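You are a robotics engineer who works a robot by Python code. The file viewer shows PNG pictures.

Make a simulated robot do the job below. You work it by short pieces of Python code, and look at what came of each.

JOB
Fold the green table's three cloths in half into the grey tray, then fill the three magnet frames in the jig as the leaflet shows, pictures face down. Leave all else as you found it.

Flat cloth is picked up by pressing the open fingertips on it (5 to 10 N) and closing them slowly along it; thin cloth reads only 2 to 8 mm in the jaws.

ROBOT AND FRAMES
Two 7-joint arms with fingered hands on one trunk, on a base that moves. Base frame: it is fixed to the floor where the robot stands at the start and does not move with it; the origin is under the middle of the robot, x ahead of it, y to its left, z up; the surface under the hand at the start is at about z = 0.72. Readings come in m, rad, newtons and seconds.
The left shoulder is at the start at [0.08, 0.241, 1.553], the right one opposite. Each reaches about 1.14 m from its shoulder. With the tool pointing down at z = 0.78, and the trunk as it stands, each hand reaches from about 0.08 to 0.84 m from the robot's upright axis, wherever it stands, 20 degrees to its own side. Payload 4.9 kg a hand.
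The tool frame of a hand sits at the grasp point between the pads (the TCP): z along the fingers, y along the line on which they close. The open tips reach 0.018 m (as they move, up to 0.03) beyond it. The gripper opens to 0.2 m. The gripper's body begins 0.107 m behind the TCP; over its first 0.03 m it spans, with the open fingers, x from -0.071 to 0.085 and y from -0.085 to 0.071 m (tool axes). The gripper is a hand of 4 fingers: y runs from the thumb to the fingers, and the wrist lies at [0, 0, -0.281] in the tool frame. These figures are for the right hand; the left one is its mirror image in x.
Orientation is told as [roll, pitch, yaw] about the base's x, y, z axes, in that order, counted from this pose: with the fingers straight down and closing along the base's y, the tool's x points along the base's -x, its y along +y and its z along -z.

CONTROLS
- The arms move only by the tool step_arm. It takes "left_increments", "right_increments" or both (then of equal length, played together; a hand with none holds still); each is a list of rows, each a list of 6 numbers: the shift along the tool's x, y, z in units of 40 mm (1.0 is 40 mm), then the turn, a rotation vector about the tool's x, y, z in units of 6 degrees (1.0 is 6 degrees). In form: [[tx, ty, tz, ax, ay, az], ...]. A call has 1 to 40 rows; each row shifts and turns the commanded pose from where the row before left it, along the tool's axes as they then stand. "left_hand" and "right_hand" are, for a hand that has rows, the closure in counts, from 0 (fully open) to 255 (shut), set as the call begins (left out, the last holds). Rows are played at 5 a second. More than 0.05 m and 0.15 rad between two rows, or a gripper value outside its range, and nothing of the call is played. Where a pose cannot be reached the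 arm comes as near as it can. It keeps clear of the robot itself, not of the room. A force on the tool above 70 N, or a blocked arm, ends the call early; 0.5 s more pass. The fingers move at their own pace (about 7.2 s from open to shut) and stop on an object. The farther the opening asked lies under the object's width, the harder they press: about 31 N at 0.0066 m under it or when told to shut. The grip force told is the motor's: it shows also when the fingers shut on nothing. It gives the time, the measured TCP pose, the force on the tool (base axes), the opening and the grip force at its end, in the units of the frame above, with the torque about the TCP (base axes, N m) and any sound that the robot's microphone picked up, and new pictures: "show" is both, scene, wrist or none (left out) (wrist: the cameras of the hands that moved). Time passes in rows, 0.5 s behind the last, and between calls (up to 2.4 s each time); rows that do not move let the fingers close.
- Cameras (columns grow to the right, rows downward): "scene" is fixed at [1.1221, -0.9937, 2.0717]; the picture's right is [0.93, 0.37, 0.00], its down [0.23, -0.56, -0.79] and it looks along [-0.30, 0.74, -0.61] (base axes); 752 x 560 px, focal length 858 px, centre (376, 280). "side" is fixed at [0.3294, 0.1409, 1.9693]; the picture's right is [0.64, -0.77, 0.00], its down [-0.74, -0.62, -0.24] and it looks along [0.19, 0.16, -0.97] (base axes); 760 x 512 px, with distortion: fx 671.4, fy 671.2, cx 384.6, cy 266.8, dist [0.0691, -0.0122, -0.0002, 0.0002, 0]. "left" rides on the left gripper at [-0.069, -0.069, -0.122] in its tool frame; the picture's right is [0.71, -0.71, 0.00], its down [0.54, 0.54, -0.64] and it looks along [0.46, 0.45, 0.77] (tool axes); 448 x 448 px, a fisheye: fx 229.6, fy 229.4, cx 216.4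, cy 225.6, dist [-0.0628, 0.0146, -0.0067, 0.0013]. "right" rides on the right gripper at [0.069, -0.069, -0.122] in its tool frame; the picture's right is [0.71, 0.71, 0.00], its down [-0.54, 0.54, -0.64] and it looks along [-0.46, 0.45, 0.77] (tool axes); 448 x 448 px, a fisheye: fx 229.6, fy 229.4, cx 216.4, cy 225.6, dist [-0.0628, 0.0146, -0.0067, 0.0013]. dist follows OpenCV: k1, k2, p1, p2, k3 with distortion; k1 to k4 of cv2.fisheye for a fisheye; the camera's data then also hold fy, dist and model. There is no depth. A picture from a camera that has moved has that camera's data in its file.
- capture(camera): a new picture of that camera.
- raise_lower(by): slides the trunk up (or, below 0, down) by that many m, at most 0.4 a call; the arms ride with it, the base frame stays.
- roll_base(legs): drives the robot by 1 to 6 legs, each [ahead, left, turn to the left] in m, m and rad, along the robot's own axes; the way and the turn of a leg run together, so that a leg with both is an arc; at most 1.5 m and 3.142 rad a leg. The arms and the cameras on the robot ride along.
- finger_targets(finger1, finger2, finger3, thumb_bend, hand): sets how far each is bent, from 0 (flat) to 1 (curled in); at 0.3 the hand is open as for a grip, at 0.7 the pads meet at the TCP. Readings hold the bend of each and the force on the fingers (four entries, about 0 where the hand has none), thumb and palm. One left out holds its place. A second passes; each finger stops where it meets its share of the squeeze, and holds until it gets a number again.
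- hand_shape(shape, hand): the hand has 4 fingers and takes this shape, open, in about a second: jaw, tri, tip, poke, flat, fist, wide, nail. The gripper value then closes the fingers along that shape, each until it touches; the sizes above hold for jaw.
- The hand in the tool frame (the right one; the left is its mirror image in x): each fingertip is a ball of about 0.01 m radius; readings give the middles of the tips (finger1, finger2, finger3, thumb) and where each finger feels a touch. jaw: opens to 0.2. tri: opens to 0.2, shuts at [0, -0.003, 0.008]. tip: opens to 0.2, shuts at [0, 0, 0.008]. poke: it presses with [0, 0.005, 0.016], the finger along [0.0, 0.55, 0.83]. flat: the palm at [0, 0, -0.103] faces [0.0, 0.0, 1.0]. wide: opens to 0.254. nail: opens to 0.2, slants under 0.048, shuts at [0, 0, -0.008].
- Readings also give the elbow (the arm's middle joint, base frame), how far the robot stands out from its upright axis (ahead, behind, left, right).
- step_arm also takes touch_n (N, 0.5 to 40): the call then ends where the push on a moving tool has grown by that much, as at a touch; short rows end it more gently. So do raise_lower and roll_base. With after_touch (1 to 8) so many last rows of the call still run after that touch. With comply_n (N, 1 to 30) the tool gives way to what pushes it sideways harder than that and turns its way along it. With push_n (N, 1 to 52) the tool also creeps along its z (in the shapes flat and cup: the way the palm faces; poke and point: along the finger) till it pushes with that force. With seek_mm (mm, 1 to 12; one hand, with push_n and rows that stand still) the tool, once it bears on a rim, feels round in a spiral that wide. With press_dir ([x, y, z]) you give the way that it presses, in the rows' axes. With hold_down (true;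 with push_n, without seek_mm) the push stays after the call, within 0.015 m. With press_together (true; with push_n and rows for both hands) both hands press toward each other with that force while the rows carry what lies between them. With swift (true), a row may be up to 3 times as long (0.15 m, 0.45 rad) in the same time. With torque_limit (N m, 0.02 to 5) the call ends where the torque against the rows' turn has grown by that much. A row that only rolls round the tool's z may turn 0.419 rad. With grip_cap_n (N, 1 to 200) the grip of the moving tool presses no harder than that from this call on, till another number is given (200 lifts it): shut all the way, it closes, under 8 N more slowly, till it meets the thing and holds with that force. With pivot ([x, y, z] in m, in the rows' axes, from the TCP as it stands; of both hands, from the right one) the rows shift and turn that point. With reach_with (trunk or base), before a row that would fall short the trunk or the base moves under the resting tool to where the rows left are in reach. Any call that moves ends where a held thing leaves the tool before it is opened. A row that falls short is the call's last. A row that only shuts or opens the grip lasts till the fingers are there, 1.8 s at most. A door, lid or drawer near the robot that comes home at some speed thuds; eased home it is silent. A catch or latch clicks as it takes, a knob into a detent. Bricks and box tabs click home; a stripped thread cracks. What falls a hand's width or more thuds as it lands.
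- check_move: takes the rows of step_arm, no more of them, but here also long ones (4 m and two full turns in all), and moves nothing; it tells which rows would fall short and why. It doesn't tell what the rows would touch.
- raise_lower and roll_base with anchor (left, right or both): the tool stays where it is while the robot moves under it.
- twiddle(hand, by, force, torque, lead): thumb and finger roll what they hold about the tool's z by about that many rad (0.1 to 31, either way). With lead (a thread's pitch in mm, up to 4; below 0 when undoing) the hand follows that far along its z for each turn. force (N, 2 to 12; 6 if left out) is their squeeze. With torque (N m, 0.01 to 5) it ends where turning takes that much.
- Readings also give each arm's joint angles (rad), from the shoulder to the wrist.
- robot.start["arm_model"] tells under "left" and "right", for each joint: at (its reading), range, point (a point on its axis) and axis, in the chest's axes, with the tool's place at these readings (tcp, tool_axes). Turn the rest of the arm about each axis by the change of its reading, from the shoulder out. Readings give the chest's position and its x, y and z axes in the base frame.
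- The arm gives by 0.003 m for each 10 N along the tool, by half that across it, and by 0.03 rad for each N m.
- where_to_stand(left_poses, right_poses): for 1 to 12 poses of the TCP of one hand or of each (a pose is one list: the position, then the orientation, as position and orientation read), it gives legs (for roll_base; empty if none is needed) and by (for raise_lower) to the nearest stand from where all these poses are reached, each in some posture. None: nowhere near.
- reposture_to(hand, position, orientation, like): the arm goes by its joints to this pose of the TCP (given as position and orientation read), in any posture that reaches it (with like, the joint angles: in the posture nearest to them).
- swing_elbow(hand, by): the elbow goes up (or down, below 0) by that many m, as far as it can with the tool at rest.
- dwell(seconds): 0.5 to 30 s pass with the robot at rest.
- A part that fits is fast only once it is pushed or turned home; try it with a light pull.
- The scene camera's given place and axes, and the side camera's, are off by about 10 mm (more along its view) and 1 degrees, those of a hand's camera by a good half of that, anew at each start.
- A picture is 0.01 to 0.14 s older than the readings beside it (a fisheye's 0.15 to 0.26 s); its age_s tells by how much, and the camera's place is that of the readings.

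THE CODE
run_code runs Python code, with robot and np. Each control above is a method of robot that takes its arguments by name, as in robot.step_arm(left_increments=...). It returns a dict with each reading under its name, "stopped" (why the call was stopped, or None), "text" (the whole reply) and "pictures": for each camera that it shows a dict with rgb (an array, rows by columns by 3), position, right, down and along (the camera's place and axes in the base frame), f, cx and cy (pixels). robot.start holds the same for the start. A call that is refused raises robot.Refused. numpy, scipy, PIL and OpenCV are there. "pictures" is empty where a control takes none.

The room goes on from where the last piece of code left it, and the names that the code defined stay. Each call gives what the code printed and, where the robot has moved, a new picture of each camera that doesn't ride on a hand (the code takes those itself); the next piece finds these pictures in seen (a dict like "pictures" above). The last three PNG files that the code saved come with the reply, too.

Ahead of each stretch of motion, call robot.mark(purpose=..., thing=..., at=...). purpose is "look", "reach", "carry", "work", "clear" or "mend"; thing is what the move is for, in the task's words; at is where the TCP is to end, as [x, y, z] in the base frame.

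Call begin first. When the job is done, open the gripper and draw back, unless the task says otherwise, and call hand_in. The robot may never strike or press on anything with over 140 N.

Request:
begin()

```text
The code runs in /workdir/runs/start0.
time_s: 0.0
left_position: [0.4842, 0.3327, 0.9347]
left_orientation: [-0.002, 0.0, 0.0]
left_wrist_force: [0.0, 0.0, 0.0]
left_ft_torque: [0.0, 0.0, 0.0]
left_width: 0.2
left_grip_force: 0.1
left_shape: jaw
left_bend: [0.3, 0.3, 0.3, 0.3]
left_finger forces: [0.0, 0.1, 0.0, 0.0, 0.1, 0.0]
left_fingertips: [[-0.1103, -0.0006, 0.0084], [-0.0002, 0.1095, 0.0079], [0.1104, 0.0002, 0.0078], [0.0005, -0.1097, 0.0076]]
left_joint angles: [-1.534, -0.691, 1.203, 2.016, 0.642, -1.691, 2.091]
left_elbow: [0.109, 0.516, 1.199]
right_position: [0.5867, -0.02, 0.9925]
right_orientation: [-0.002, 0.002, 0.0]
right_wrist_force: [0.0, 0.0, 0.0]
right_ft_torque: [0.0, 0.0, 0.0]
right_width: 0.2
right_grip_force: 0.1
right_shape: jaw
right_bend: [0.3, 0.3, 0.3, 0.3]
right_finger forces: [0.1, 0.1, 0.0, 0.0, 0.0, 0.1]
right_fingertips: [[0.109, 0.0005, 0.0071], [-0.0007, 0.1091, 0.008], [-0.1084, -0.0003, 0.0078], [-0.0005, -0.1099, 0.0081]]
right_joint angles: [0.565, 0.822, -1.56, 1.752, 0.829, -1.7, -0.44]
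right_elbow: [0.379, -0.382, 1.249]
trunk travel left (down, up): [-0.571, 0.269]
robot x, y, heading: [-0.0002, -0.001, 0.002]
stands out: [0.71, 0.3, 0.61, 0.46]
chest position: [0.0055, 0.0016, 1.553]
chest axes: [[1.0, -0.0001, -0.0035], [0.0001, 1.0, -0.001], [0.0035, 0.001, 1.0]]
at 0 s; pictures: scene, side
```

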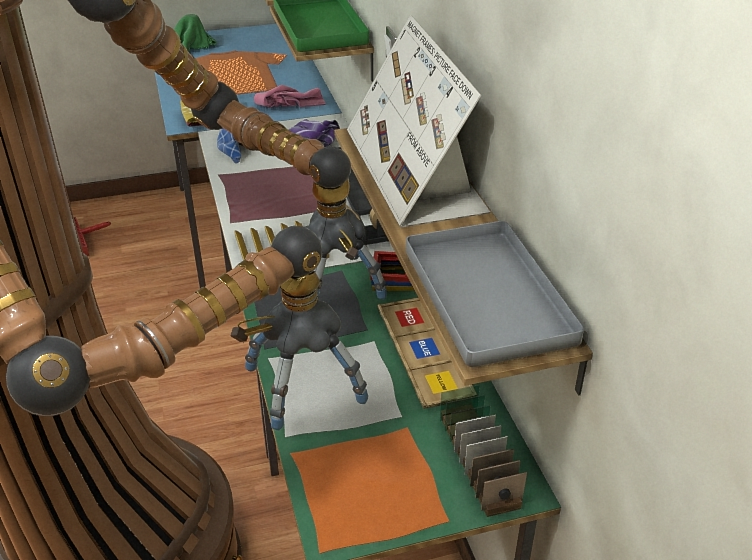

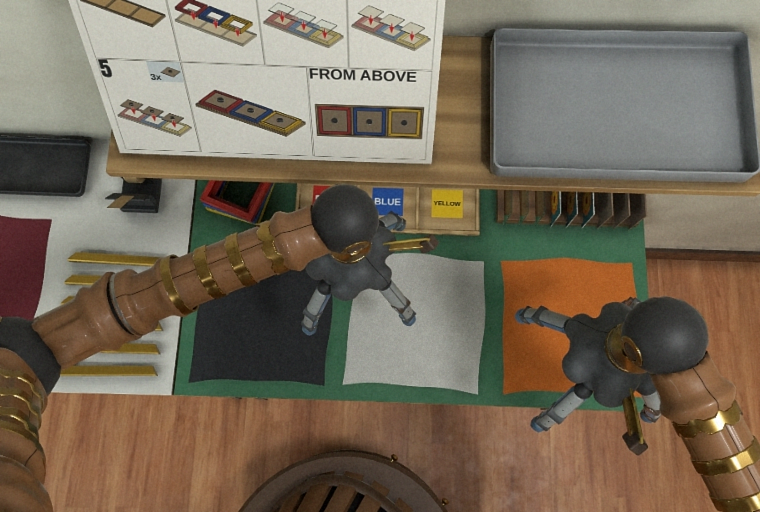

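```python
import numpy as np, cv2, os, json
from PIL import Image
print(os.getcwd())
print(robot.start.keys())
pics={}
for c in ['scene','side','left','right']:
    r=robot.capture(camera=c)
    p=r['pictures'][c]; pics[c]=p
    print(c,{k:v for k,v in p.items() if k!='rgb'})
def save(p,name,box=None,s=2):
    im=Image.fromarray(p['rgb'] if isinstance(p,dict) else p)
    if box: im=im.crop(box)
    im=im.resize((int(im.width*s),int(im.height*s)),Image.LANCZOS); im.save(name)
save(pics['scene'],'scene0.png',s=2)
save(pics['side'],'side0.png',s=2)
save(np.hstack([pics['left']['rgb'],pics['right']['rgb']]),'hands0.png',s=2)
print(robot.start['arm_model'])
```

```text
/workdir/runs/start0
dict_keys(['stopped', 'text', 'time_s', 'left_position', 'left_orientation', 'left_wrist_force', 'left_ft_torque', 'left_width', 'left_grip_force', 'left_shape', 'left_bend', 'left_finger forces', 'left_fingertips', 'left_joint angles', 'left_elbow', 'right_position', 'right_orientation', 'right_wrist_force', 'right_ft_torque', 'right_width', 'right_grip_force', 'right_shape', 'right_bend', 'right_finger forces', 'right_fingertips', 'right_joint angles', 'right_elbow', 'trunk travel left (down, up)', 'robot x, y, heading', 'stands out', 'chest position', 'chest axes', 'pictures', 'arm_model'])
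scene {'position': array([ 1.1221, -0.9937,  2.0717]), 'right': array([0.928 , 0.3725, 0.    ]), 'down': array([ 0.2263, -0.5638, -0.7943]), 'along': array([-0.2959,  0.7372, -0.6075]), 'f': 858.0, 'cx': 376.0, 'cy': 280.0, 'age_s': 0.019}
side {'position': array([0.3294, 0.1409, 1.9693]), 'right': array([ 0.6414, -0.7672,  0.    ]), 'down': array([-0.7439, -0.622 , -0.2445]), 'along': array([ 0.1875,  0.1568, -0.9697]), 'f': 671.4, 'cx': 384.6, 'cy': 266.8, 'fy': 671.2, 'dist': array([ 0.0691, -0.0122, -0.0002,  0.0002,  0.    ]), 'model': 'radial', 'age_s': 0.046}
left {'position': array([0.5541, 0.264 , 1.0564]), 'right': array([-0.707 , -0.7072,  0.0027]), 'down': array([-0.5403,  0.5426,  0.6432]), 'along': array([-0.4564,  0.4532, -0.7657]), 'f': 229.6, 'cx': 216.4, 'cy': 225.6, 'fy': 229.4, 'dist': array([-0.0628,  0.0146, -0.0067,  0.0013]), 'model': 'fisheye', 'age_s': 0.179}
right {'position': array([ 0.5171, -0.0891,  1.114 ]), 'right': array([-0.7068,  0.7074,  0.0013]), 'down': array([0.5436, 0.542 , 0.641 ]), 'along': array([ 0.4527,  0.4537, -0.7676]), 'f': 229.6, 'cx': 216.4, 'cy': 225.6, 'fy': 229.4, 'dist': array([-0.0628,  0.0146, -0.0067,  0.0013]), 'model': 'fisheye', 'age_s': 0.207}
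{'left': {'at': [-1.53397, -0.6915, 1.20323, 2.01498, 0.64246, -1.6921, 2.09056], 'range': [[-1.8675, 1.8675], [-1.15192, 2.16421], [-2.56563, 2.56563], [0.03491, 2.56563], [-2.86234, 2.86234], [-2.00713, 2.00713], [-3.00197, 3.00197]], 'point': [[0.0742, 0.2392, 0.111], [0.0745, 0.2393, 0.0007], [0.0718, 0.3249, -0.1026], [0.1043, 0.5146, -0.3529], [0.234, 0.4691, -0.369], [0.4757, 0.3308, -0.3334], [0.4762, 0.3308, -0.4034]], 'axis': [[-0.0035, -0.001, 1.0], [-0.9993, -0.0369, -0.0035], [0.0208, -0.638, 0.7697], [-0.3304, -0.731, -0.597], [-0.861, 0.4926, -0.1267], [-0.4963, -0.8682, -0.0033], [-0.0066, 0.0, 1.0]], 'slides': [False, False, False, False, False, False, False], 'tcp': [0.4776, 0.3308, -0.6141], 'tool_axes': [[-1.0, -0.0005, -0.0066], [-0.0005, 1.0, 0.0], [0.0066, 0.0, -1.0]]}, 'right': {'at': [0.56496, 0.82257, -1.5598, 1.75144, 0.82938, -1.70047, -0.43947], 'range': [[-1.8675, 1.8675], [-1.15192, 2.16421], [-2.56563, 2.56563], [0.03491, 2.56563], [-2.86234, 2.86234], [-2.00713, 2.00713], [-3.00197, 3.00197]], 'point': [[0.0742, -0.2427, 0.1105], [0.0745, -0.2426, 0.0002], [0.1579, -0.2951, -0.0909], [0.3748, -0.3829, -0.3029], [0.4598, -0.2741, -0.3129], [0.578, -0.0222, -0.2757], [0.5785, -0.0222, -0.3457]], 'axis': [[0.0035, 0.001, -1.0], [-0.5354, -0.8446, -0.0028], [0.6214, -0.3917, -0.6786], [0.5661, -0.3743, 0.7344], [0.4212, 0.8972, 0.1326], [0.9049, -0.4256, 0.0051], [0.006, 0.0009, -1.0]], 'slides': [False, False, False, False, False, False, False], 'tcp': [0.5797, -0.022, -0.5564], 'tool_axes': [[-1.0, 0.0001, -0.006], [0.0001, 1.0, 0.0009], [0.006, 0.0009, -1.0]]}}
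at 0 s; pictures: scene0.png, side0.png, hands0.png
```

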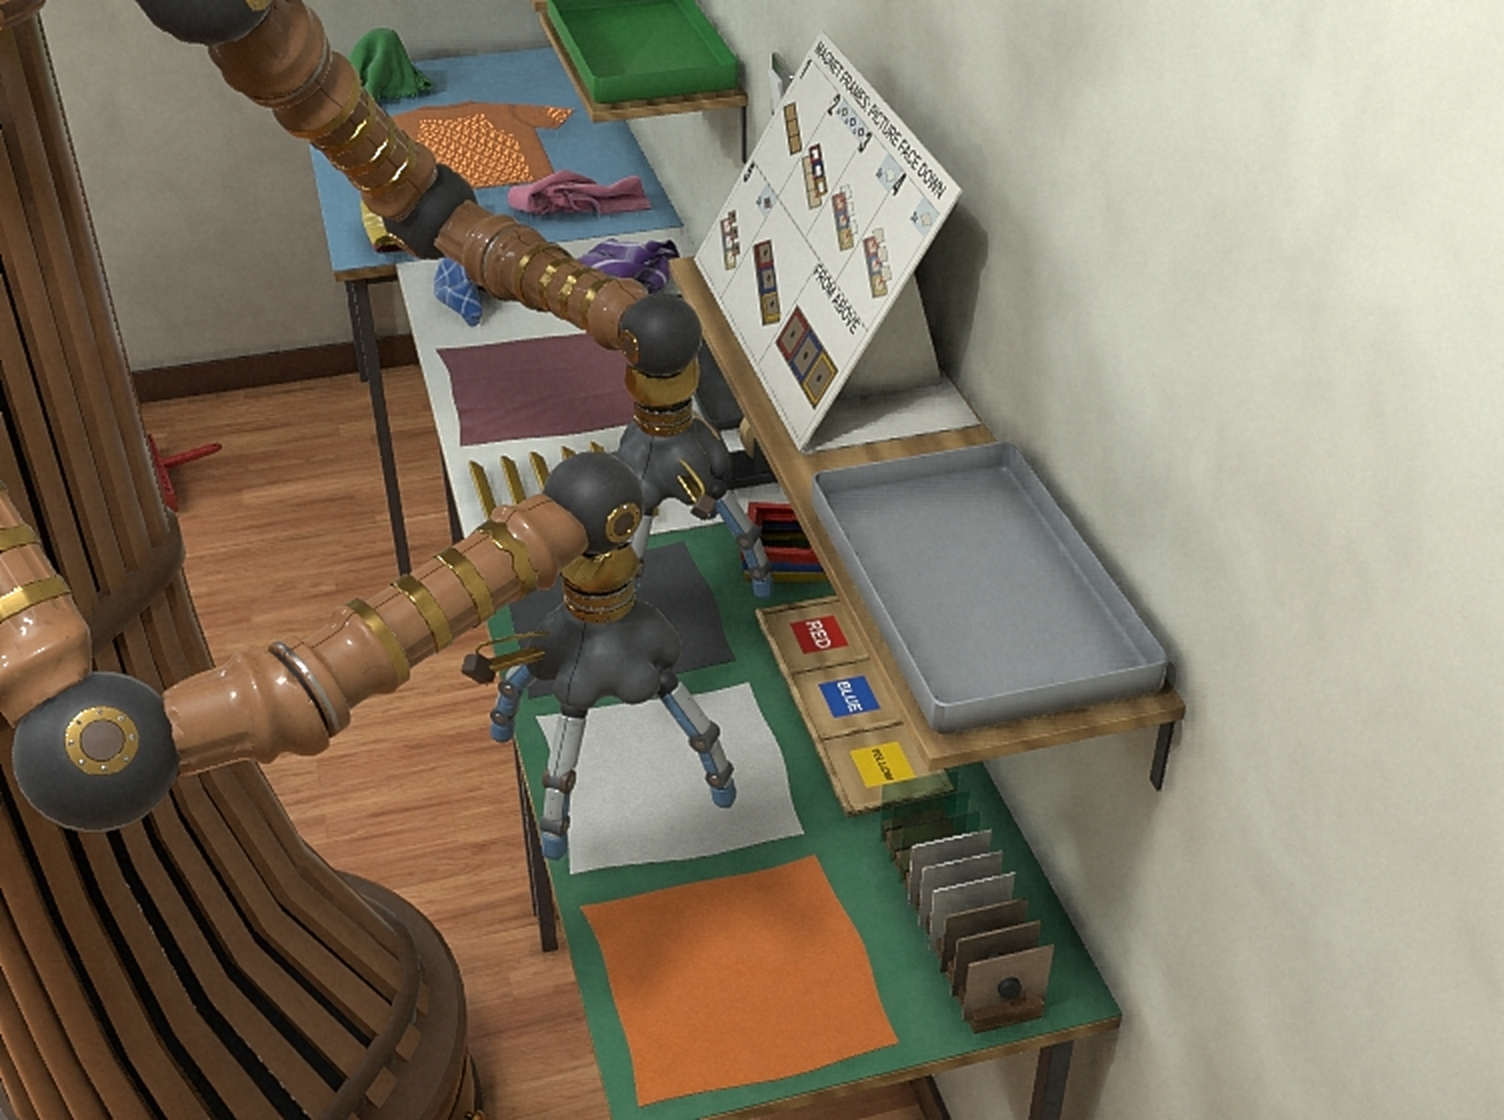

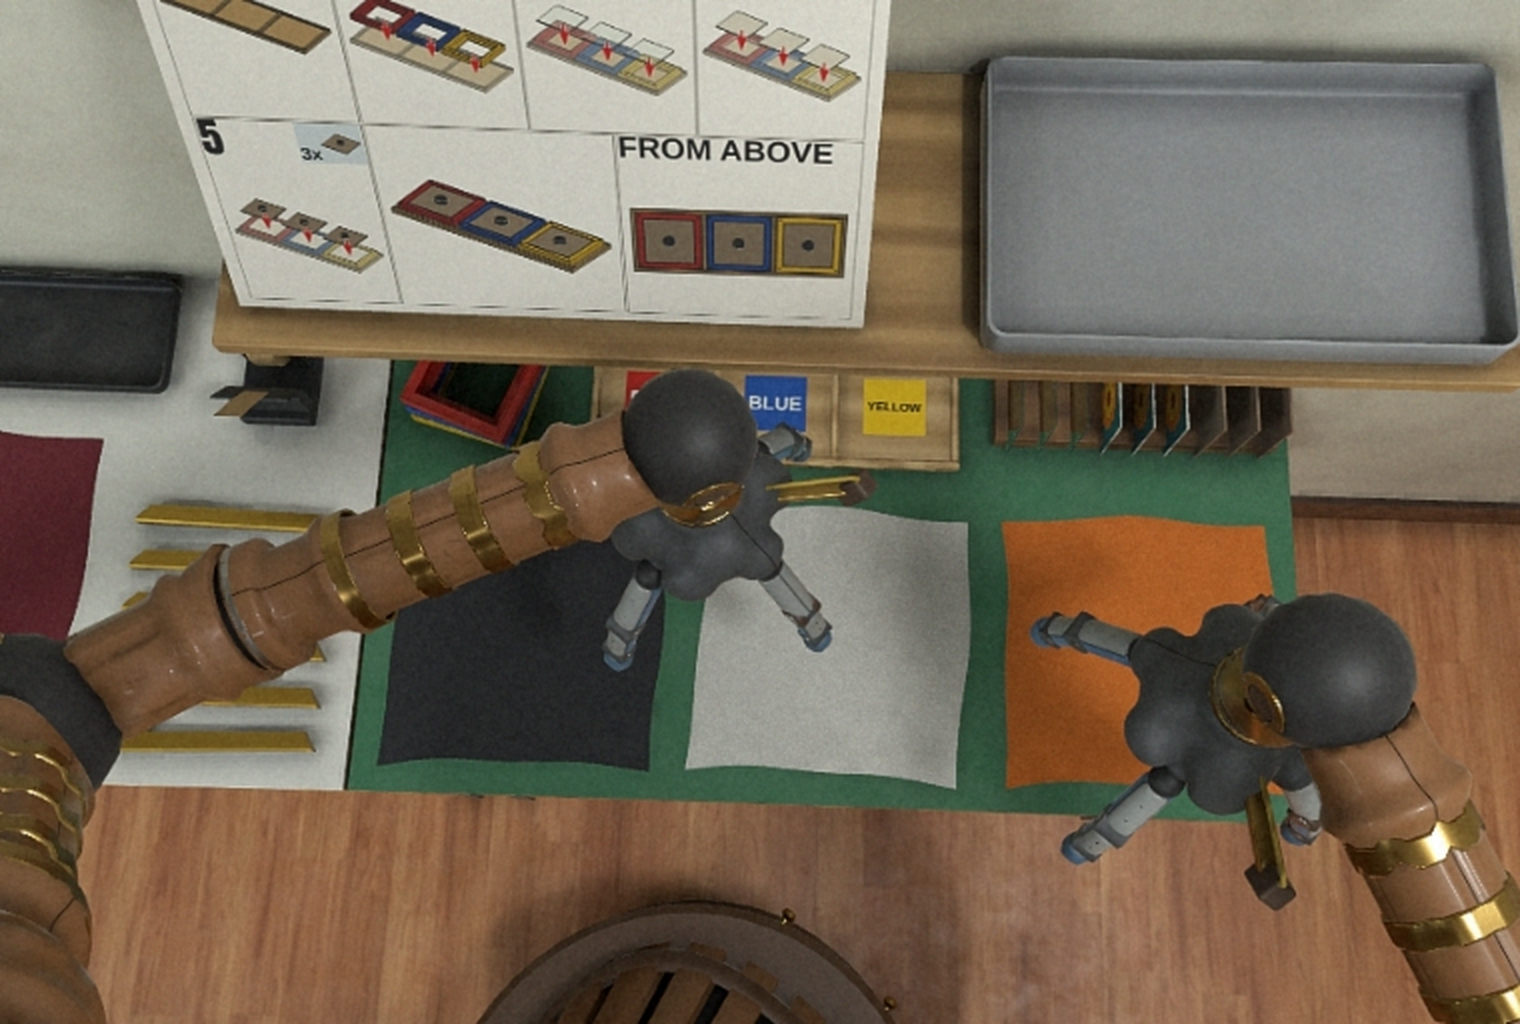

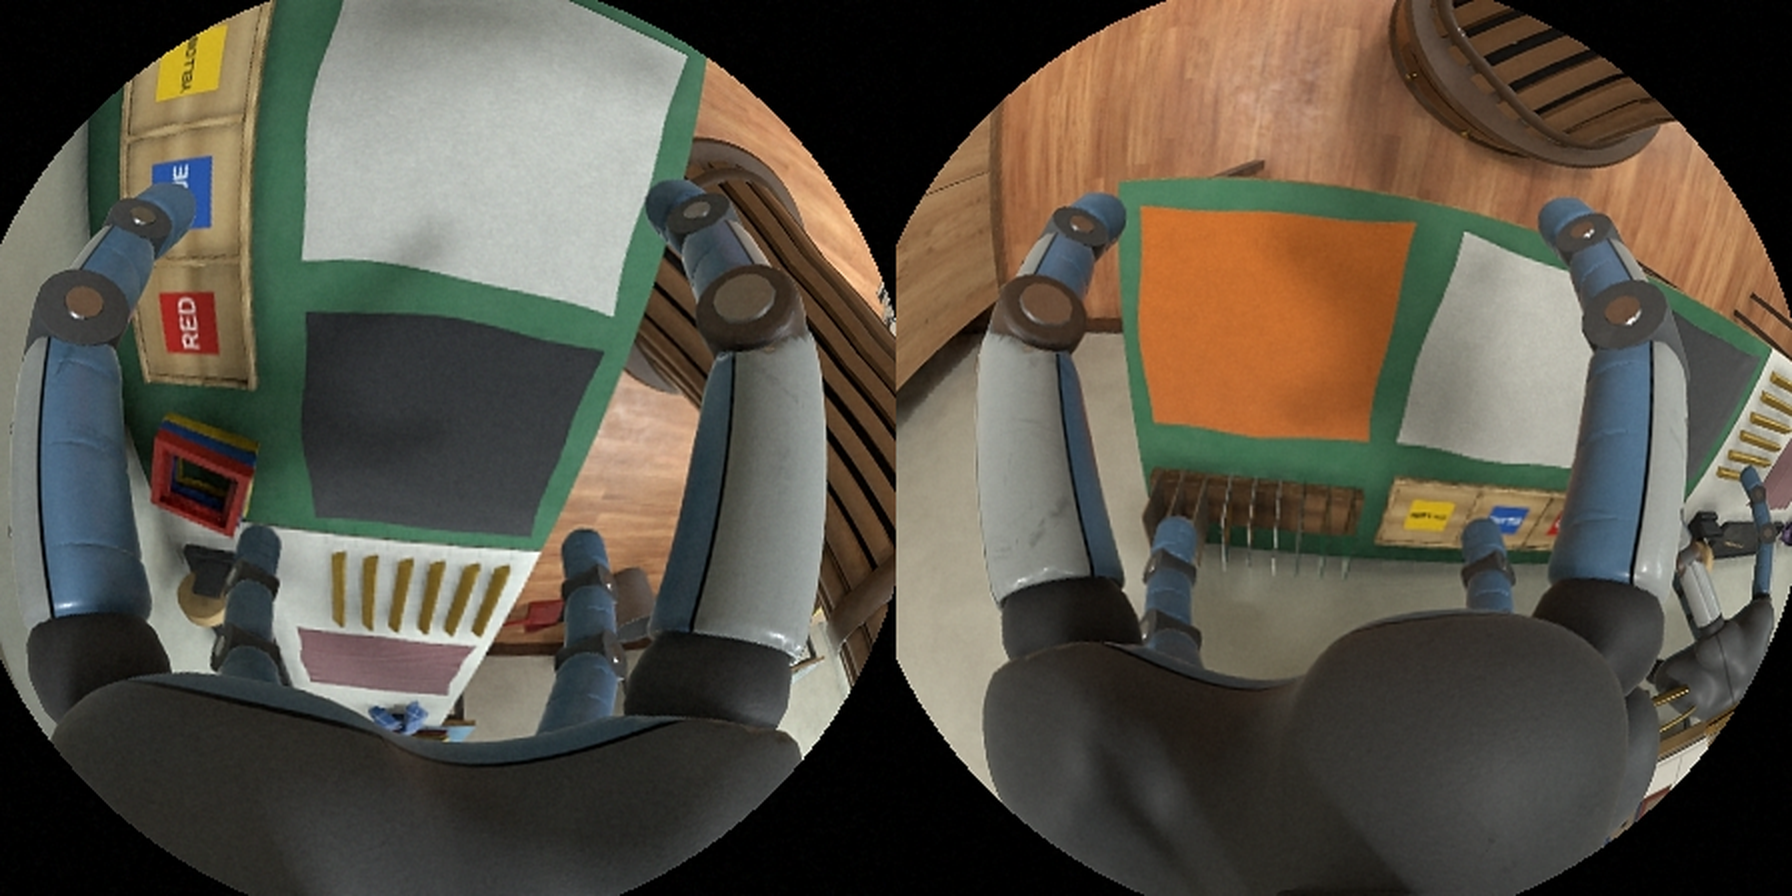

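```python
def ray(p,u,v):
    m=p.get('model'); fx=p['f']; fy=p.get('fy',fx)
    pt=np.array([[[u,v]]],float); K=np.array([[fx,0,p['cx']],[0,fy,p['cy']],[0,0,1]])
    if m=='fisheye':
        xd=(u-p['cx'])/fx; yd=(v-p['cy'])/fy; td=np.hypot(xd,yd); k=p['dist']; t=td
        for _ in range(30):
            t2=t*t; f=t*(1+k[0]*t2+k[1]*t2**2+k[2]*t2**3+k[3]*t2**4)-td
            t-=f/(1+3*k[0]*t2+5*k[1]*t2**2+7*k[2]*t2**3+9*k[3]*t2**4)
        c=np.array([np.sin(t)*xd/max(td,1e-9),np.sin(t)*yd/max(td,1e-9),np.cos(t)])
    elif m=='radial':
        x,y=cv2.undistortPoints(pt,K,np.array(p['dist']))[0,0]; c=np.array([x,y,1])
    else: c=np.array([(u-p['cx'])/fx,(v-p['cy'])/fy,1])
    d=c[0]*np.array(p['right'])+c[1]*np.array(p['down'])+c[2]*np.array(p['along'])
    return np.array(p['position']),d/np.linalg.norm(d)
def proj(p,X):
    X=np.atleast_2d(X)-p['position']; x=X@p['right']; y=X@p['down']; z=X@p['along']
    m=p.get('model'); fx=p['f']; fy=p.get('fy',fx)
    if m=='fisheye':
        r=np.hypot(x,y); t=np.arctan2(r,z); k=p['dist']; t2=t*t
        td=t*(1+k[0]*t2+k[1]*t2**2+k[2]*t2**3+k[3]*t2**4); a=td*x/np.maximum(r,1e-12); b=td*y/np.maximum(r,1e-12)
    else:
        a=x/z;b=y/z
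        if m=='radial':
            k1,k2,p1,p2,k3=p['dist']; r2=a*a+b*b; s=1+k1*r2+k2*r2*r2+k3*r2**3
            a,b=a*s+2*p1*a*b+p2*(r2+2*a*a), b*s+p1*(r2+2*b*b)+2*p2*a*b
    return np.stack([fx*a+p['cx'],fy*b+p['cy']],-1)
def onz(p,u,v,z):
    o,d=ray(p,u,v); return o+d*(z-o[2])/d[2]
def tri(obs):
    A=np.zeros((3,3));b=np.zeros(3);rs=[]
    for p,u,v in obs:
        o,d=ray(p,u,v); M=np.eye(3)-np.outer(d,d); A+=M;b+=M@o; rs.append((o,M))
    X=np.linalg.solve(A,b); return X,[round(float(np.linalg.norm(M@(X-o))),4) for o,M in rs]
np.set_printoptions(precision=4,suppress=True,linewidth=160)
def avg(c,n=6):
    ps=[robot.capture(camera=c)['pictures'][c] for _ in range(n)]
    p=dict(ps[-1]); p['rgb']=np.mean([q['rgb'].astype(float) for q in ps],0).round().astype(np.uint8); return p
P0={c:avg(c) for c in ['scene','side','left','right']}
save(P0['scene'],'a.png',(335,5,500,235),6)
save(P0['scene'],'b.png',(360,235,570,540),5)
save(P0['side'],'c.png',(60,0,460,240),4)
print(robot.dwell.__doc__)
```

```text
None
at 0 s; pictures: a.png, b.png, c.png
```

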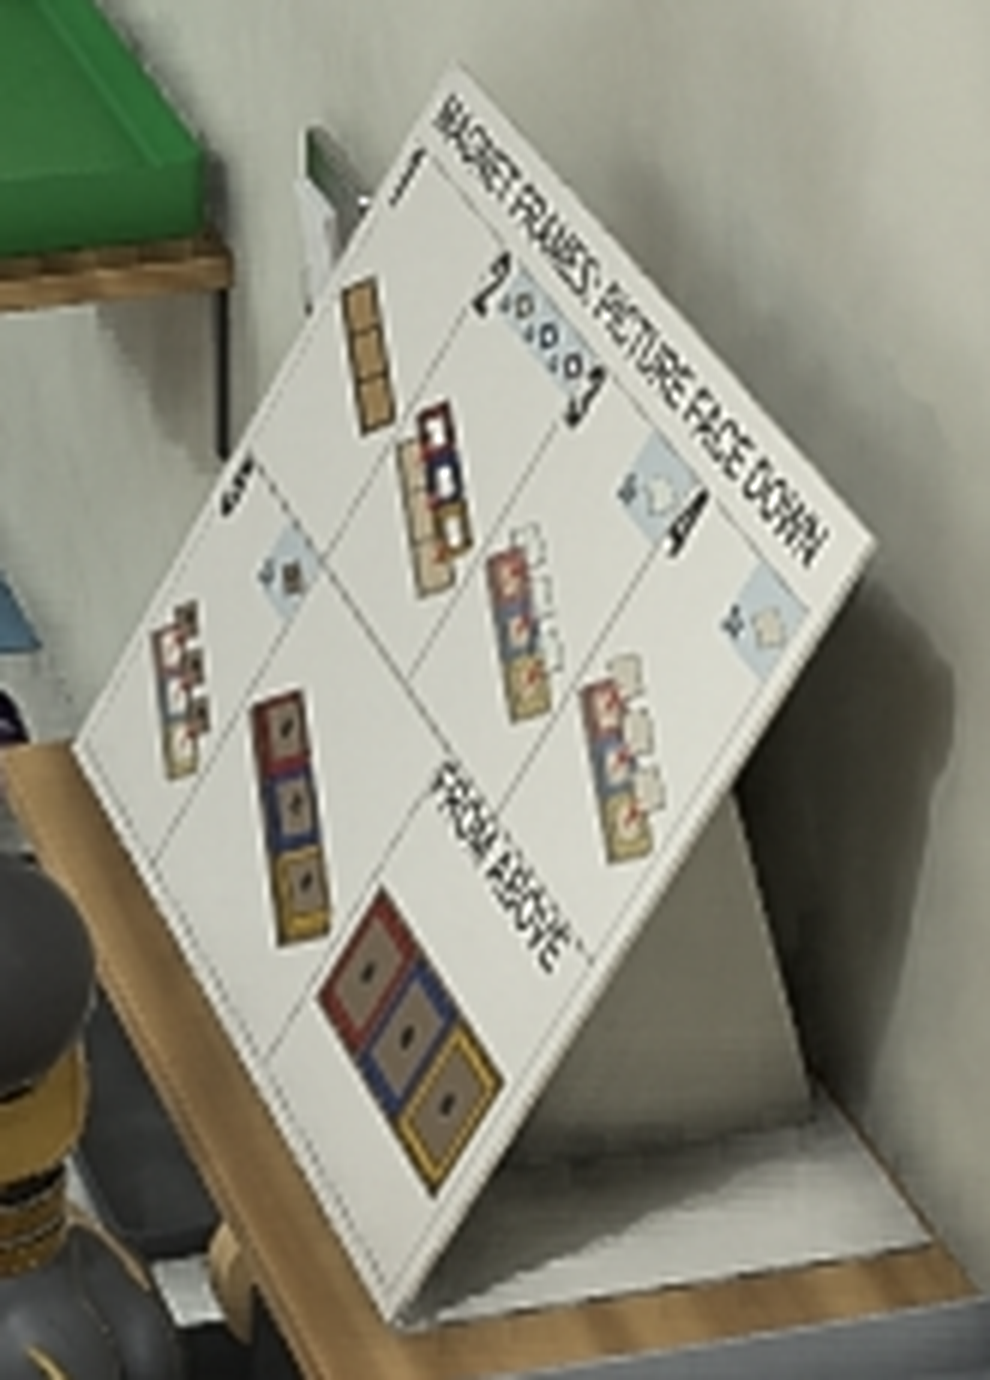

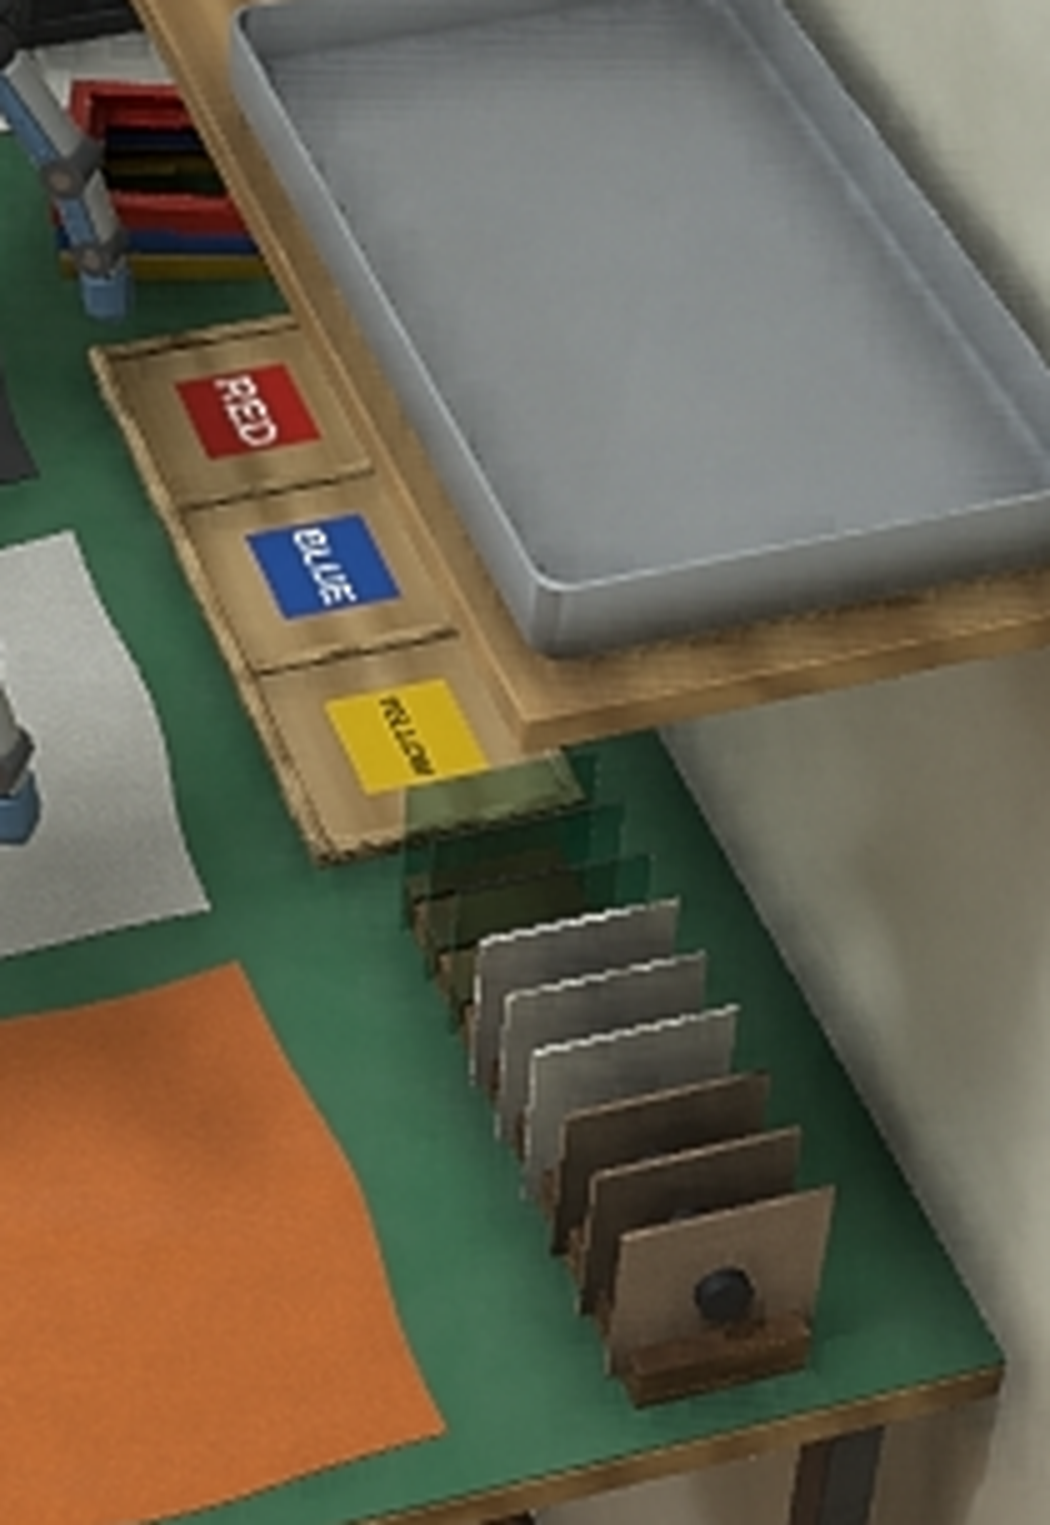

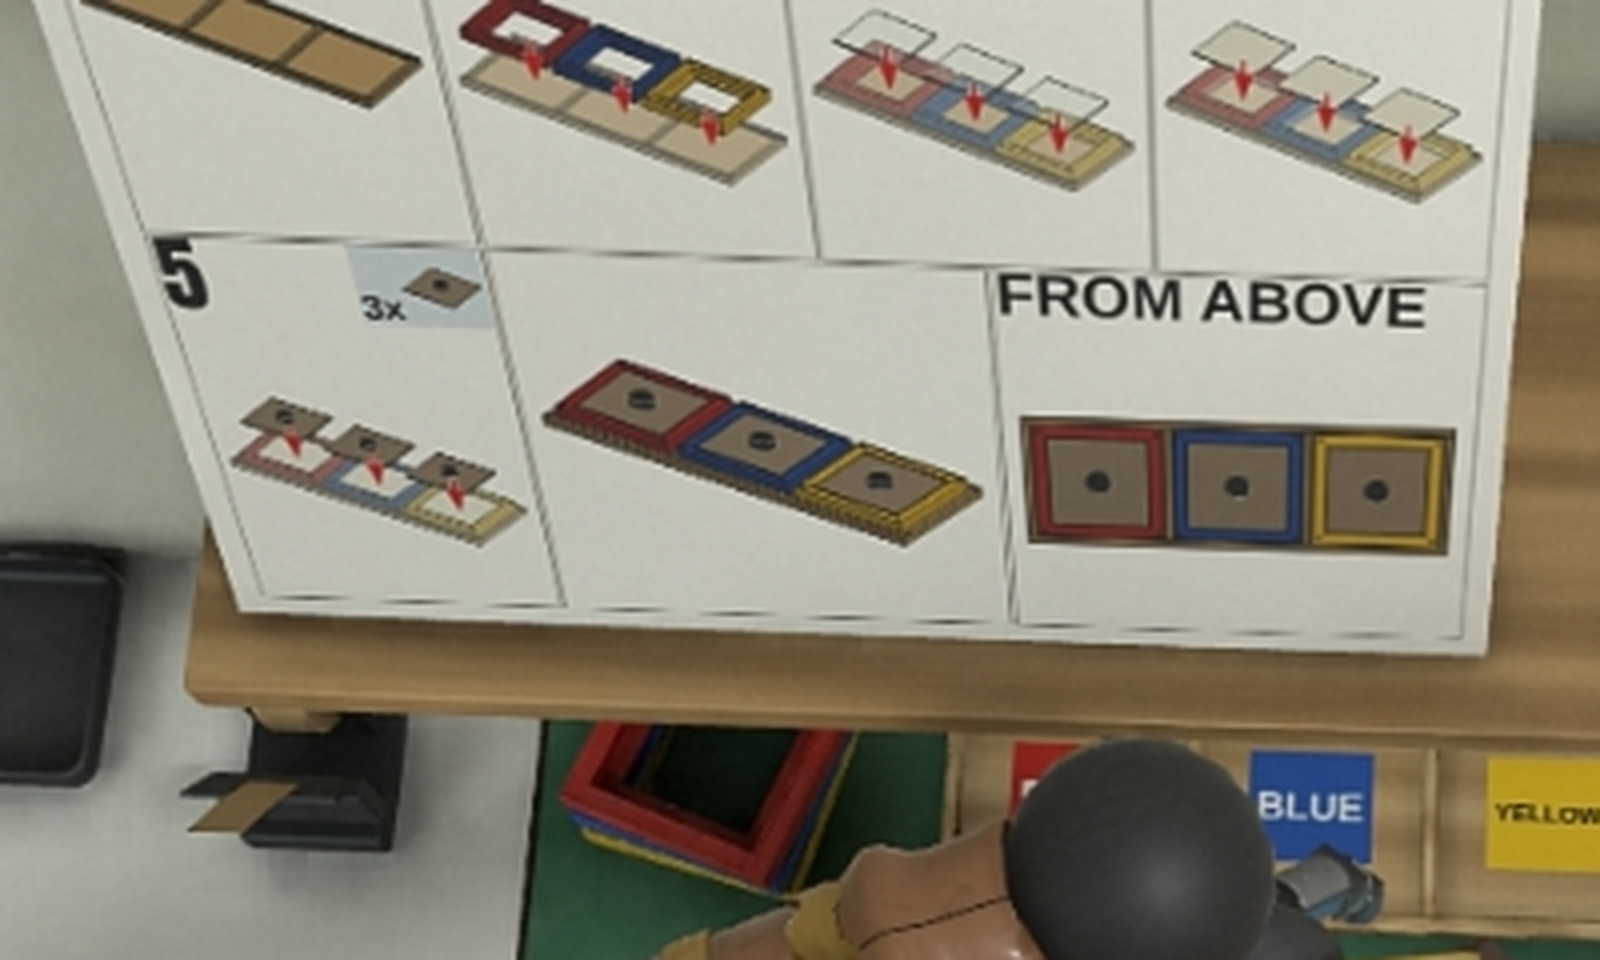

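```python
S,D,L,R=P0['scene'],P0['side'],P0['left'],P0['right']
def h(p,u,v): 
    if p is R: u-=896
    return (p,(u+.5)/2-.5,(v+.5)/2-.5)
pts={
'or_nl':[h(S,583,908),h(D,1006,787),h(R,1414,223)],
'or_fl':[h(S,816,857),h(D,1003,521),h(R,1369,441)],
'or_fr':[h(S,897,1043),h(D,1265,526),h(R,1154,423)],
'or_nr':[h(S,638,1104),h(R,1141,207)],
'wh_nl':[h(S,537,716),h(D,685,768),h(L,615,316)],
'wh_fl':[h(S,751,684),h(L,303,260)],
'wh_fr':[h(S,803,833),h(D,968,522),h(R,1397,441)],
'wh_nr':[h(S,571,873),h(D,956,789),h(L,686,56),h(R,1463,232)],
'dk_nl':[h(D,377,765),h(L,531,536)],
'dk_nr':[h(D,649,770),h(L,604,351)],
'dk_fl':[h(S,685,543),h(L,314,515)],
'dk_fr':[h(S,735,660),h(L,306,313)],
'tray_nl':[h(S,815,478),h(D,988,333)],
'tray_fl':[h(S,1012,446),h(D,990,60)],
'tray_fr':[h(S,1167,660),h(D,1492,66)],
'tray_nr':[h(S,940,704),h(D,1516,346)],
'shelf_nl':[h(S,671,260),h(D,213,344)],
'leaf_br':[h(S,802,450),h(D,863,327)],
'leaf_bl':[h(S,695,258),h(D,240,305)],
'jig_nr':[h(S,848,814),h(D,958,470),h(R,1395,478)],
'jig_nl':[h(S,757,610),h(L,256,389)],
'yel':[h(S,882,764),h(D,894,407),h(R,1429,516)],
}
X0={}
for k,o in pts.items():
    X0[k],e=tri(o); print(k,X0[k],e)
```

```text
or_nl [0.5229 0.0219 0.7306] [0.0074, 0.0046, 0.0118]
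or_fl [0.719  0.179  0.7188] [0.011, 0.0056, 0.014]
or_fr [ 0.8714 -0.015   0.7223] [0.0099, 0.0067, 0.0147]
or_nr [ 0.6696 -0.1673  0.7315] [0.0086, 0.0086]
wh_nl [0.355  0.2567 0.7377] [0.0036, 0.0045, 0.0071]
wh_fl [0.5623 0.3878 0.7505] [0.0033, 0.0033]
wh_fr [0.6958 0.2031 0.7203] [0.0122, 0.0062, 0.0157]
wh_nr [0.4944 0.0558 0.733 ] [0.0079, 0.0037, 0.0039, 0.012]
dk_nl [0.1729 0.4792 0.7131] [0.0012, 0.0012]
dk_nr [0.3292 0.2817 0.7203] [0.003, 0.003]
dk_fl [0.4705 0.4319 0.8989] [0.0033, 0.0033]
dk_fr [0.5334 0.4144 0.7574] [0.0014, 0.0014]
tray_nl [0.6822 0.2518 1.1577] [0.0031, 0.0031]
tray_fl [0.8392 0.3723 1.1575] [0.0032, 0.0032]
tray_fr [1.0393 0.1107 1.1614] [0.0018, 0.0018]
tray_nr [ 0.8833 -0.0093  1.1614] [0.0027, 0.0027]
shelf_nl [0.3584 0.6436 1.1317] [0.0041, 0.0041]
leaf_br [0.6427 0.3216 1.1356] [0.0038, 0.0038]
leaf_bl [0.3886 0.6452 1.1393] [0.0039, 0.0039]
jig_nr [0.7318 0.2436 0.7227] [0.0133, 0.0043, 0.015]
jig_nl [0.5293 0.4871 0.774 ] [0.0047, 0.0047]
yel [0.7429 0.3316 0.7216] [0.0132, 0.0042, 0.0143]
at 0 s; pictures: none, as the robot has not moved
```

```python
from scipy.spatial.transform import Rotation as Rot
from PIL import ImageDraw
R0=np.diag([-1.,1,-1])
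def Rof(o): return Rot.from_euler('xyz',o).as_matrix()@R0
def oof(R): return Rot.from_matrix(R@R0.T).as_euler('xyz')
def pose(r,hd): return np.array(r[hd+'_position']),Rof(r[hd+'_orientation'])
st=robot.start
def tips(r,hd):
    p,Rm=pose(r,hd); return p+np.array(r[hd+'_fingertips'])@Rm.T
def tiles(p,uvs,name,half=14,s=8,cols=6,marks=True):
    ims=[]
    for i,(pp,u,v) in enumerate(uvs):
        u0,v0=int(round(u))-half,int(round(v))-half
        im=Image.fromarray(pp['rgb']).crop((u0,v0,u0+2*half,v0+2*half)).resize((2*half*s,)*2,Image.BICUBIC)
        d=ImageDraw.Draw(im); x=(u-u0+.5)*s; y=(v-v0+.5)*s
        if marks: d.line([x-5,y,x+5,y],fill=(255,0,255)); d.line([x,y-5,x,y+5],fill=(255,0,255))
        d.text((2,2),f"{i}: {u:.1f},{v:.1f}",fill=(255,255,0)); ims.append(np.array(im))
    while len(ims)%cols: ims.append(ims[0]*0)
    Image.fromarray(np.vstack([np.hstack(ims[i:i+cols]) for i in range(0,len(ims),cols)])).save(name)
T=np.vstack([tips(st,'left'),tips(st,'right')])
uv=[(S,*q) for q in proj(S,T)]+[(D,*q) for q in proj(D,T)]
tiles(None,uv,'a.png',cols=4,half=18)
uv=[(L,*q) for q in proj(L,T[:4])]+[(R,*q) for q in proj(R,T[4:])]
tiles(None,uv,'b.png',cols=4,half=24,s=7)
print(st['left_position'],st['left_orientation'],st['left_joint angles'])
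```

```text
[0.4842, 0.3327, 0.9347] [-0.002, 0.0, 0.0] [-1.534, -0.691, 1.203, 2.016, 0.642, -1.691, 2.091]
at 0 s; pictures: a.png, b.png
```

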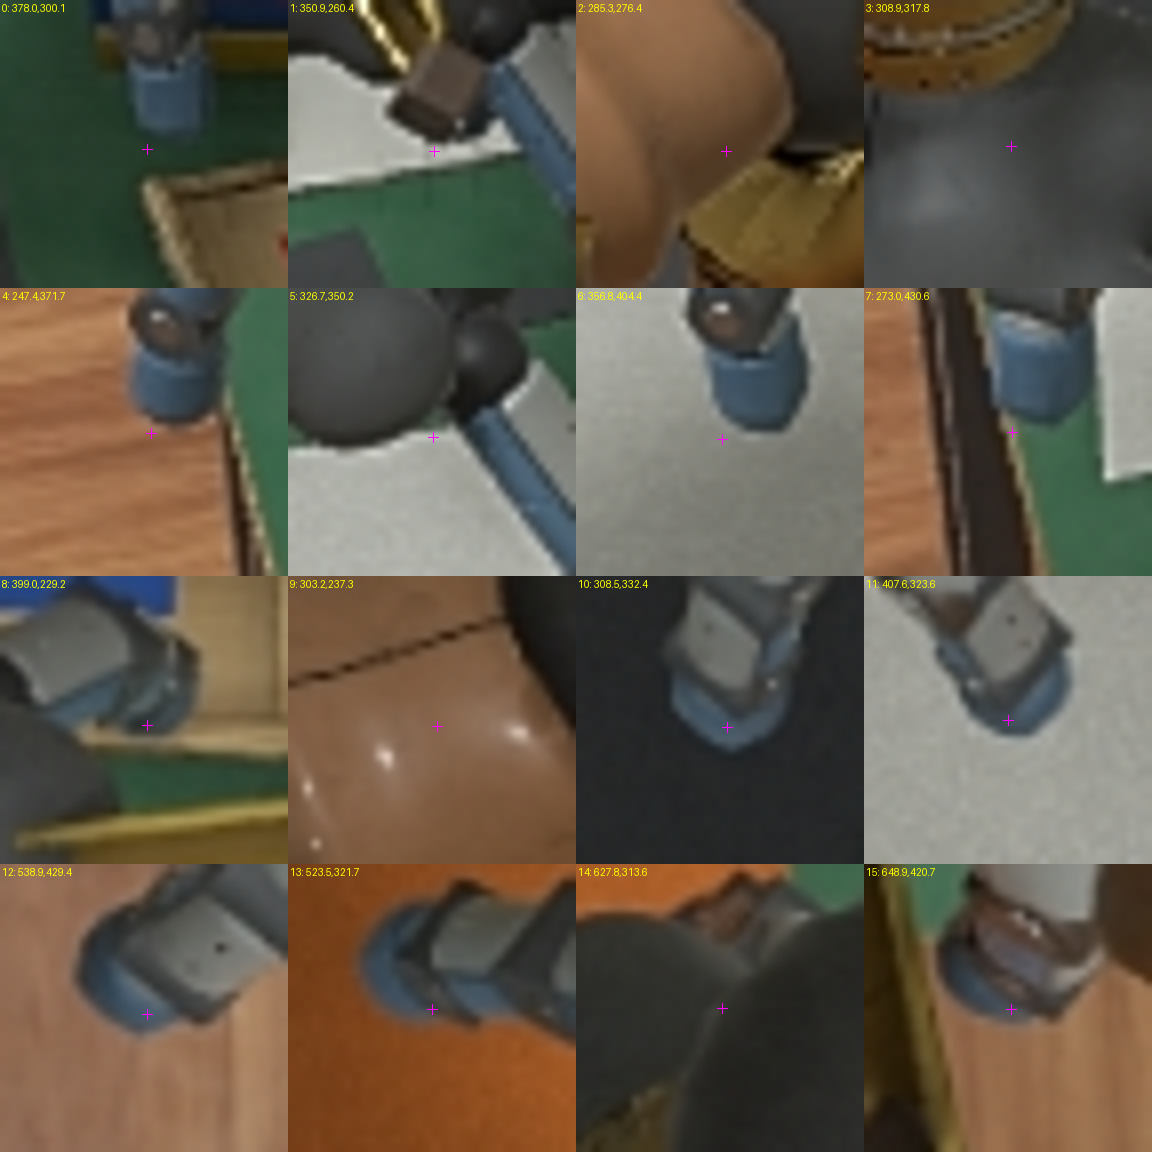

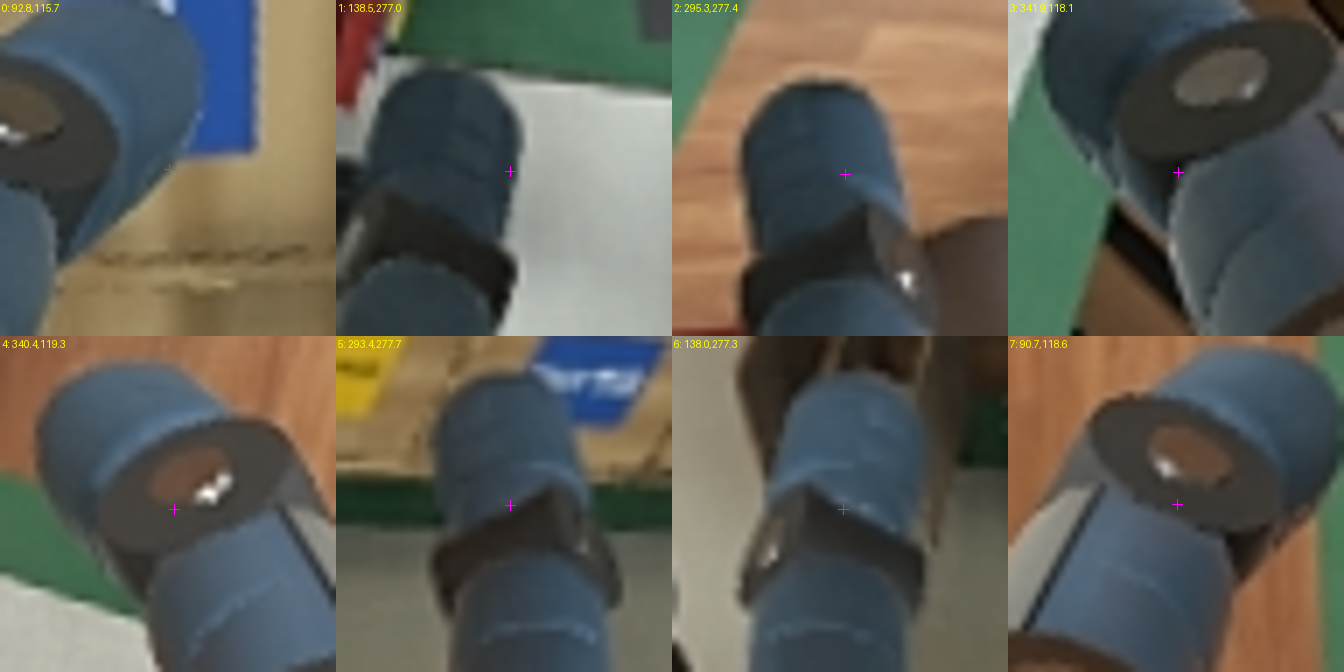

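```python
from scipy.optimize import least_squares
for c in P0: P0[c]['name']=c
CAL={c:np.zeros(6) for c in P0}
def corr(p,x=None):
    x=CAL[p['name']] if x is None else x
    M=np.stack([p['right'],p['down'],p['along']],1); U,_,Vt=np.linalg.svd(M); M=U@Vt
    M2=M@Rot.from_rotvec(x[3:]).as_matrix(); q=dict(p)
    q['position']=np.array(p['position'])+M@x[:3]; q['right'],q['down'],q['along']=M2.T; return q
known=[(L,T[0],82.8,102.6,2.5),(L,T[1],129.4,272.8,1.5),(L,T[2],291.2,274.2,1.5),(L,T[3],337.2,101.4,2.5),
(R,T[4],334.9,112.5,2.5),(R,T[5],293.1,269.1,1.5),(R,T[6],139.6,267.8,1.5),(R,T[7],100.4,110.5,2.5),
(S,T[0],380.5,294.5,1),(S,T[4],250.5,365.6,1),(S,T[6],361.5,398.5,1),(S,T[7],276.9,424.4,1),
(D,T[0],398.9,224.1,1),(D,T[2],308.8,328.6,1),(D,T[3],408.4,318.8,1),(D,T[4],537.6,424,1),(D,T[5],522,315.7,1),(D,T[7],647.5,414.5,1)]
pts['blue']=[h(S,849,696),h(D,776,403),h(R,1505,520)]
pts['red']=[h(S,819,633),h(L,189,322)]
pts['tab_nr']=[h(R,1119,183)]
pts['tab_fr']=[h(S,1121,1015)]
pts['tab_nl']=[h(D,346,789),h(L,541,551)]
plane={k:0.001 for k in pts if k[:2] in('or','wh','dk')}
plane.update(tab_nr=0,tab_fr=0,tab_nl=0)
def BA(pts,known,plane,zt_prior=(0.72,0.005),verbose=True):
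    ks=list(pts); cs=list(CAL)
    x0=[CAL[c] for c in cs]+[[zt_prior[0]]]
    for k in ks:
        o=[(corr(p),u,v) for p,u,v,*_ in pts[k]]
        x0.append(onz(*o[0],zt_prior[0]) if k in plane else tri(o)[0])
    x0=np.concatenate(x0)
    def res(x,rep=False):
        cal={c:x[6*i:6*i+6] for i,c in enumerate(cs)}; zt=x[24]; cache={}
        def cp(p):
            if id(p) not in cache: cache[id(p)]=corr(p,cal[p['name']])
            return cache[id(p)]
        r=[[(zt-zt_prior[0])/zt_prior[1]]]
        for c in cs:
            s=1 if c in('scene','side') else .6
            r.append(cal[c]/(s*np.array([.008,.008,.012,.012,.012,.012])))
        for p,X,u,v,sg in known:
            e=(proj(cp(p),X)[0]-[u,v]); r.append(e/sg)
            if rep and np.abs(e).max()>1.5: print('known',p['name'],u,v,e)
        for j,k in enumerate(ks):
            X=x[25+3*j:28+3*j]
            for p,u,v,*sg in pts[k]:
                e=proj(cp(p),X)[0]-[u,v]; r.append(e/(sg[0] if sg else (.6 if k[:4] not in('tray','shel') else 1.5)))
                if rep and np.abs(e).max()>1.2: print(k,p['name'],e)
            if k in plane: r.append([(X[2]-zt-plane[k])/.0007])
        return np.concatenate(r)
    s=least_squares(res,x0,loss='soft_l1',f_scale=1.5,x_scale=.01)
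    if verbose: res(s.x,True)
    for i,c in enumerate(cs): CAL[c]=s.x[6*i:6*i+6]
    return s.x[24],{k:s.x[25+3*j:28+3*j] for j,k in enumerate(ks)}
zt,X1=BA(pts,known,plane)
print('zt',zt,CAL)
d=X1['tab_nl']-X1['tab_nr']; TH=np.arctan2(d[1],d[0])-np.pi/2; print('TH',np.degrees(TH))
RT=Rot.from_euler('z',TH).as_matrix()
def toT(X): return np.asarray(X)@RT
def toB(X): return np.asarray(X)@RT.T
for k in X1: print(k,toT(X1[k]))
```

```text
known left 82.8 102.6 [0.239  1.7468]
known left 337.2 101.4 [1.419  4.1877]
known right 100.4 110.5 [-2.2508  1.0507]
zt 0.7207713565001799 {'scene': array([-0.0013,  0.005 , -0.003 , -0.004 , -0.0036,  0.0017]), 'side': array([ 0.0029, -0.001 , -0.0023, -0.0075, -0.0022,  0.0035]), 'left': array([ 0.0051,  0.005 ,  0.0068, -0.0044,  0.0048, -0.0083]), 'right': array([-0.002 ,  0.0069, -0.0066, -0.0074,  0.0062,  0.0004])}
TH 37.721718558182125
or_nl [ 0.4227 -0.3026  0.7215]
or_fl [ 0.6725 -0.3013  0.7216]
or_fr [ 0.6757 -0.5481  0.7218]
or_nr [ 0.4261 -0.5475  0.7221]
wh_nl [ 0.4279 -0.0089  0.7221]
wh_fl [ 0.6794 -0.0197  0.7216]
wh_fr [ 0.6694 -0.2676  0.7218]
wh_nr [ 0.4199 -0.2563  0.722 ]
dk_nl [0.4228 0.2721 0.7216]
dk_nr [0.4257 0.0245 0.7218]
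dk_fl [0.6735 0.2666 0.7218]
dk_fr [0.6749 0.0261 0.7217]
tray_nl [ 0.6882 -0.2211  1.1484]
tray_fl [ 0.8864 -0.2221  1.1484]
tray_fr [ 0.884  -0.553   1.1534]
tray_nr [ 0.6867 -0.5526  1.1536]
shelf_nl [0.6736 0.2943 1.1181]
leaf_br [ 0.6997 -0.1409  1.1256]
leaf_bl [0.6987 0.2764 1.1263]
jig_nr [ 0.7216 -0.2579  0.726 ]
jig_nl [0.7221 0.1005 0.7278]
yel [ 0.7829 -0.1957  0.7267]
blue [ 0.7825 -0.0802  0.7276]
red [0.7815 0.035  0.7297]
tab_nr [ 0.4009 -0.5725  0.7208]
tab_fr [ 0.8926 -0.5755  0.7208]
tab_nl [0.4009 0.2984 0.7207]
at 0 s; pictures: none, as the robot has not moved
```

```python
def ortho(p,z,a0,a1,b0,b1,res=0.001,grid=0.05,interp=cv2.INTER_CUBIC):
    q=corr(p); A=np.arange(a1,a0,-res); B=np.arange(b1,b0,-res)
    bb,aa=np.meshgrid(B,A); X=toB(np.stack([aa,bb,np.full_like(aa,z)],-1).reshape(-1,3))
    uv=proj(q,X).reshape(len(A),len(B),2).astype(np.float32)
    im=Image.fromarray(cv2.remap(p['rgb'],uv[...,0],uv[...,1],interp))
    if grid:
        d=ImageDraw.Draw(im)
        for a in np.arange(np.ceil(a0/grid)*grid,a1,grid):
            y=(a1-a)/res; d.text((0,y-5),f"{a:.2f}",fill=(255,255,0))
            for b in np.arange(np.ceil(b0/grid)*grid,b1,grid):
                x=(b1-b)/res; d.line([x-2,y,x+2,y],fill=(255,0,255)); d.line([x,y-2,x,y+2],fill=(255,0,255))
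        for b in np.arange(np.ceil(b0/grid)*grid,b1,grid): d.text(((b1-b)/res-12,0),f"{b:.2f}",fill=(255,255,0))
    return np.array(im)
Image.fromarray(np.vstack([ortho(p,.722,.38,.92,-.62,.34,.0008) for p in (D,S)])).save('a.png')
Image.fromarray(np.vstack([ortho(p,.722,.38,.92,-.62,.34,.0008) for p in (L,R)])).save('b.png')
Sc=corr(S)
def ona(p,u,v,ax,val):
    o,d=ray(p,u,v); o,d=toT(o),toT(d); return o+d*(val-o[ax])/d[ax]
def c5(x,y): return 360+x/5-.5,235+y/5-.5
print('shelf corner top',ona(Sc,*c5(524,718),0,.6736),'bottom',ona(Sc,*c5(524,750),0,.6736))
for nm,(x,y) in dict(top_near=(622,1237),top_far=(835,1188),bot_near=(608,1375),mag=(724,1294)).items():
    print(nm,[ona(Sc,*c5(x,y),1,b) for b in (-.54,-.55,-.56)])
save(D,'c.png',(480,170,660,240),8)
```

```text
shelf corner top [ 0.6736 -0.572   1.1184] bottom [ 0.6736 -0.574   1.1062]
top_near [array([ 0.7439, -0.54  ,  0.8038]), array([ 0.7389, -0.55  ,  0.8173]), array([ 0.7339, -0.56  ,  0.8308])]
top_far [array([ 0.8291, -0.54  ,  0.8034]), array([ 0.8232, -0.55  ,  0.8169]), array([ 0.8173, -0.56  ,  0.8304])]
bot_near [array([ 0.7445, -0.54  ,  0.7223]), array([ 0.7395, -0.55  ,  0.7367]), array([ 0.7346, -0.56  ,  0.7511])]
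mag [array([ 0.789 , -0.54  ,  0.7552]), array([ 0.7835, -0.55  ,  0.7693]), array([ 0.7781, -0.56  ,  0.7833])]
at 0 s; pictures: a.png, b.png, c.png
```

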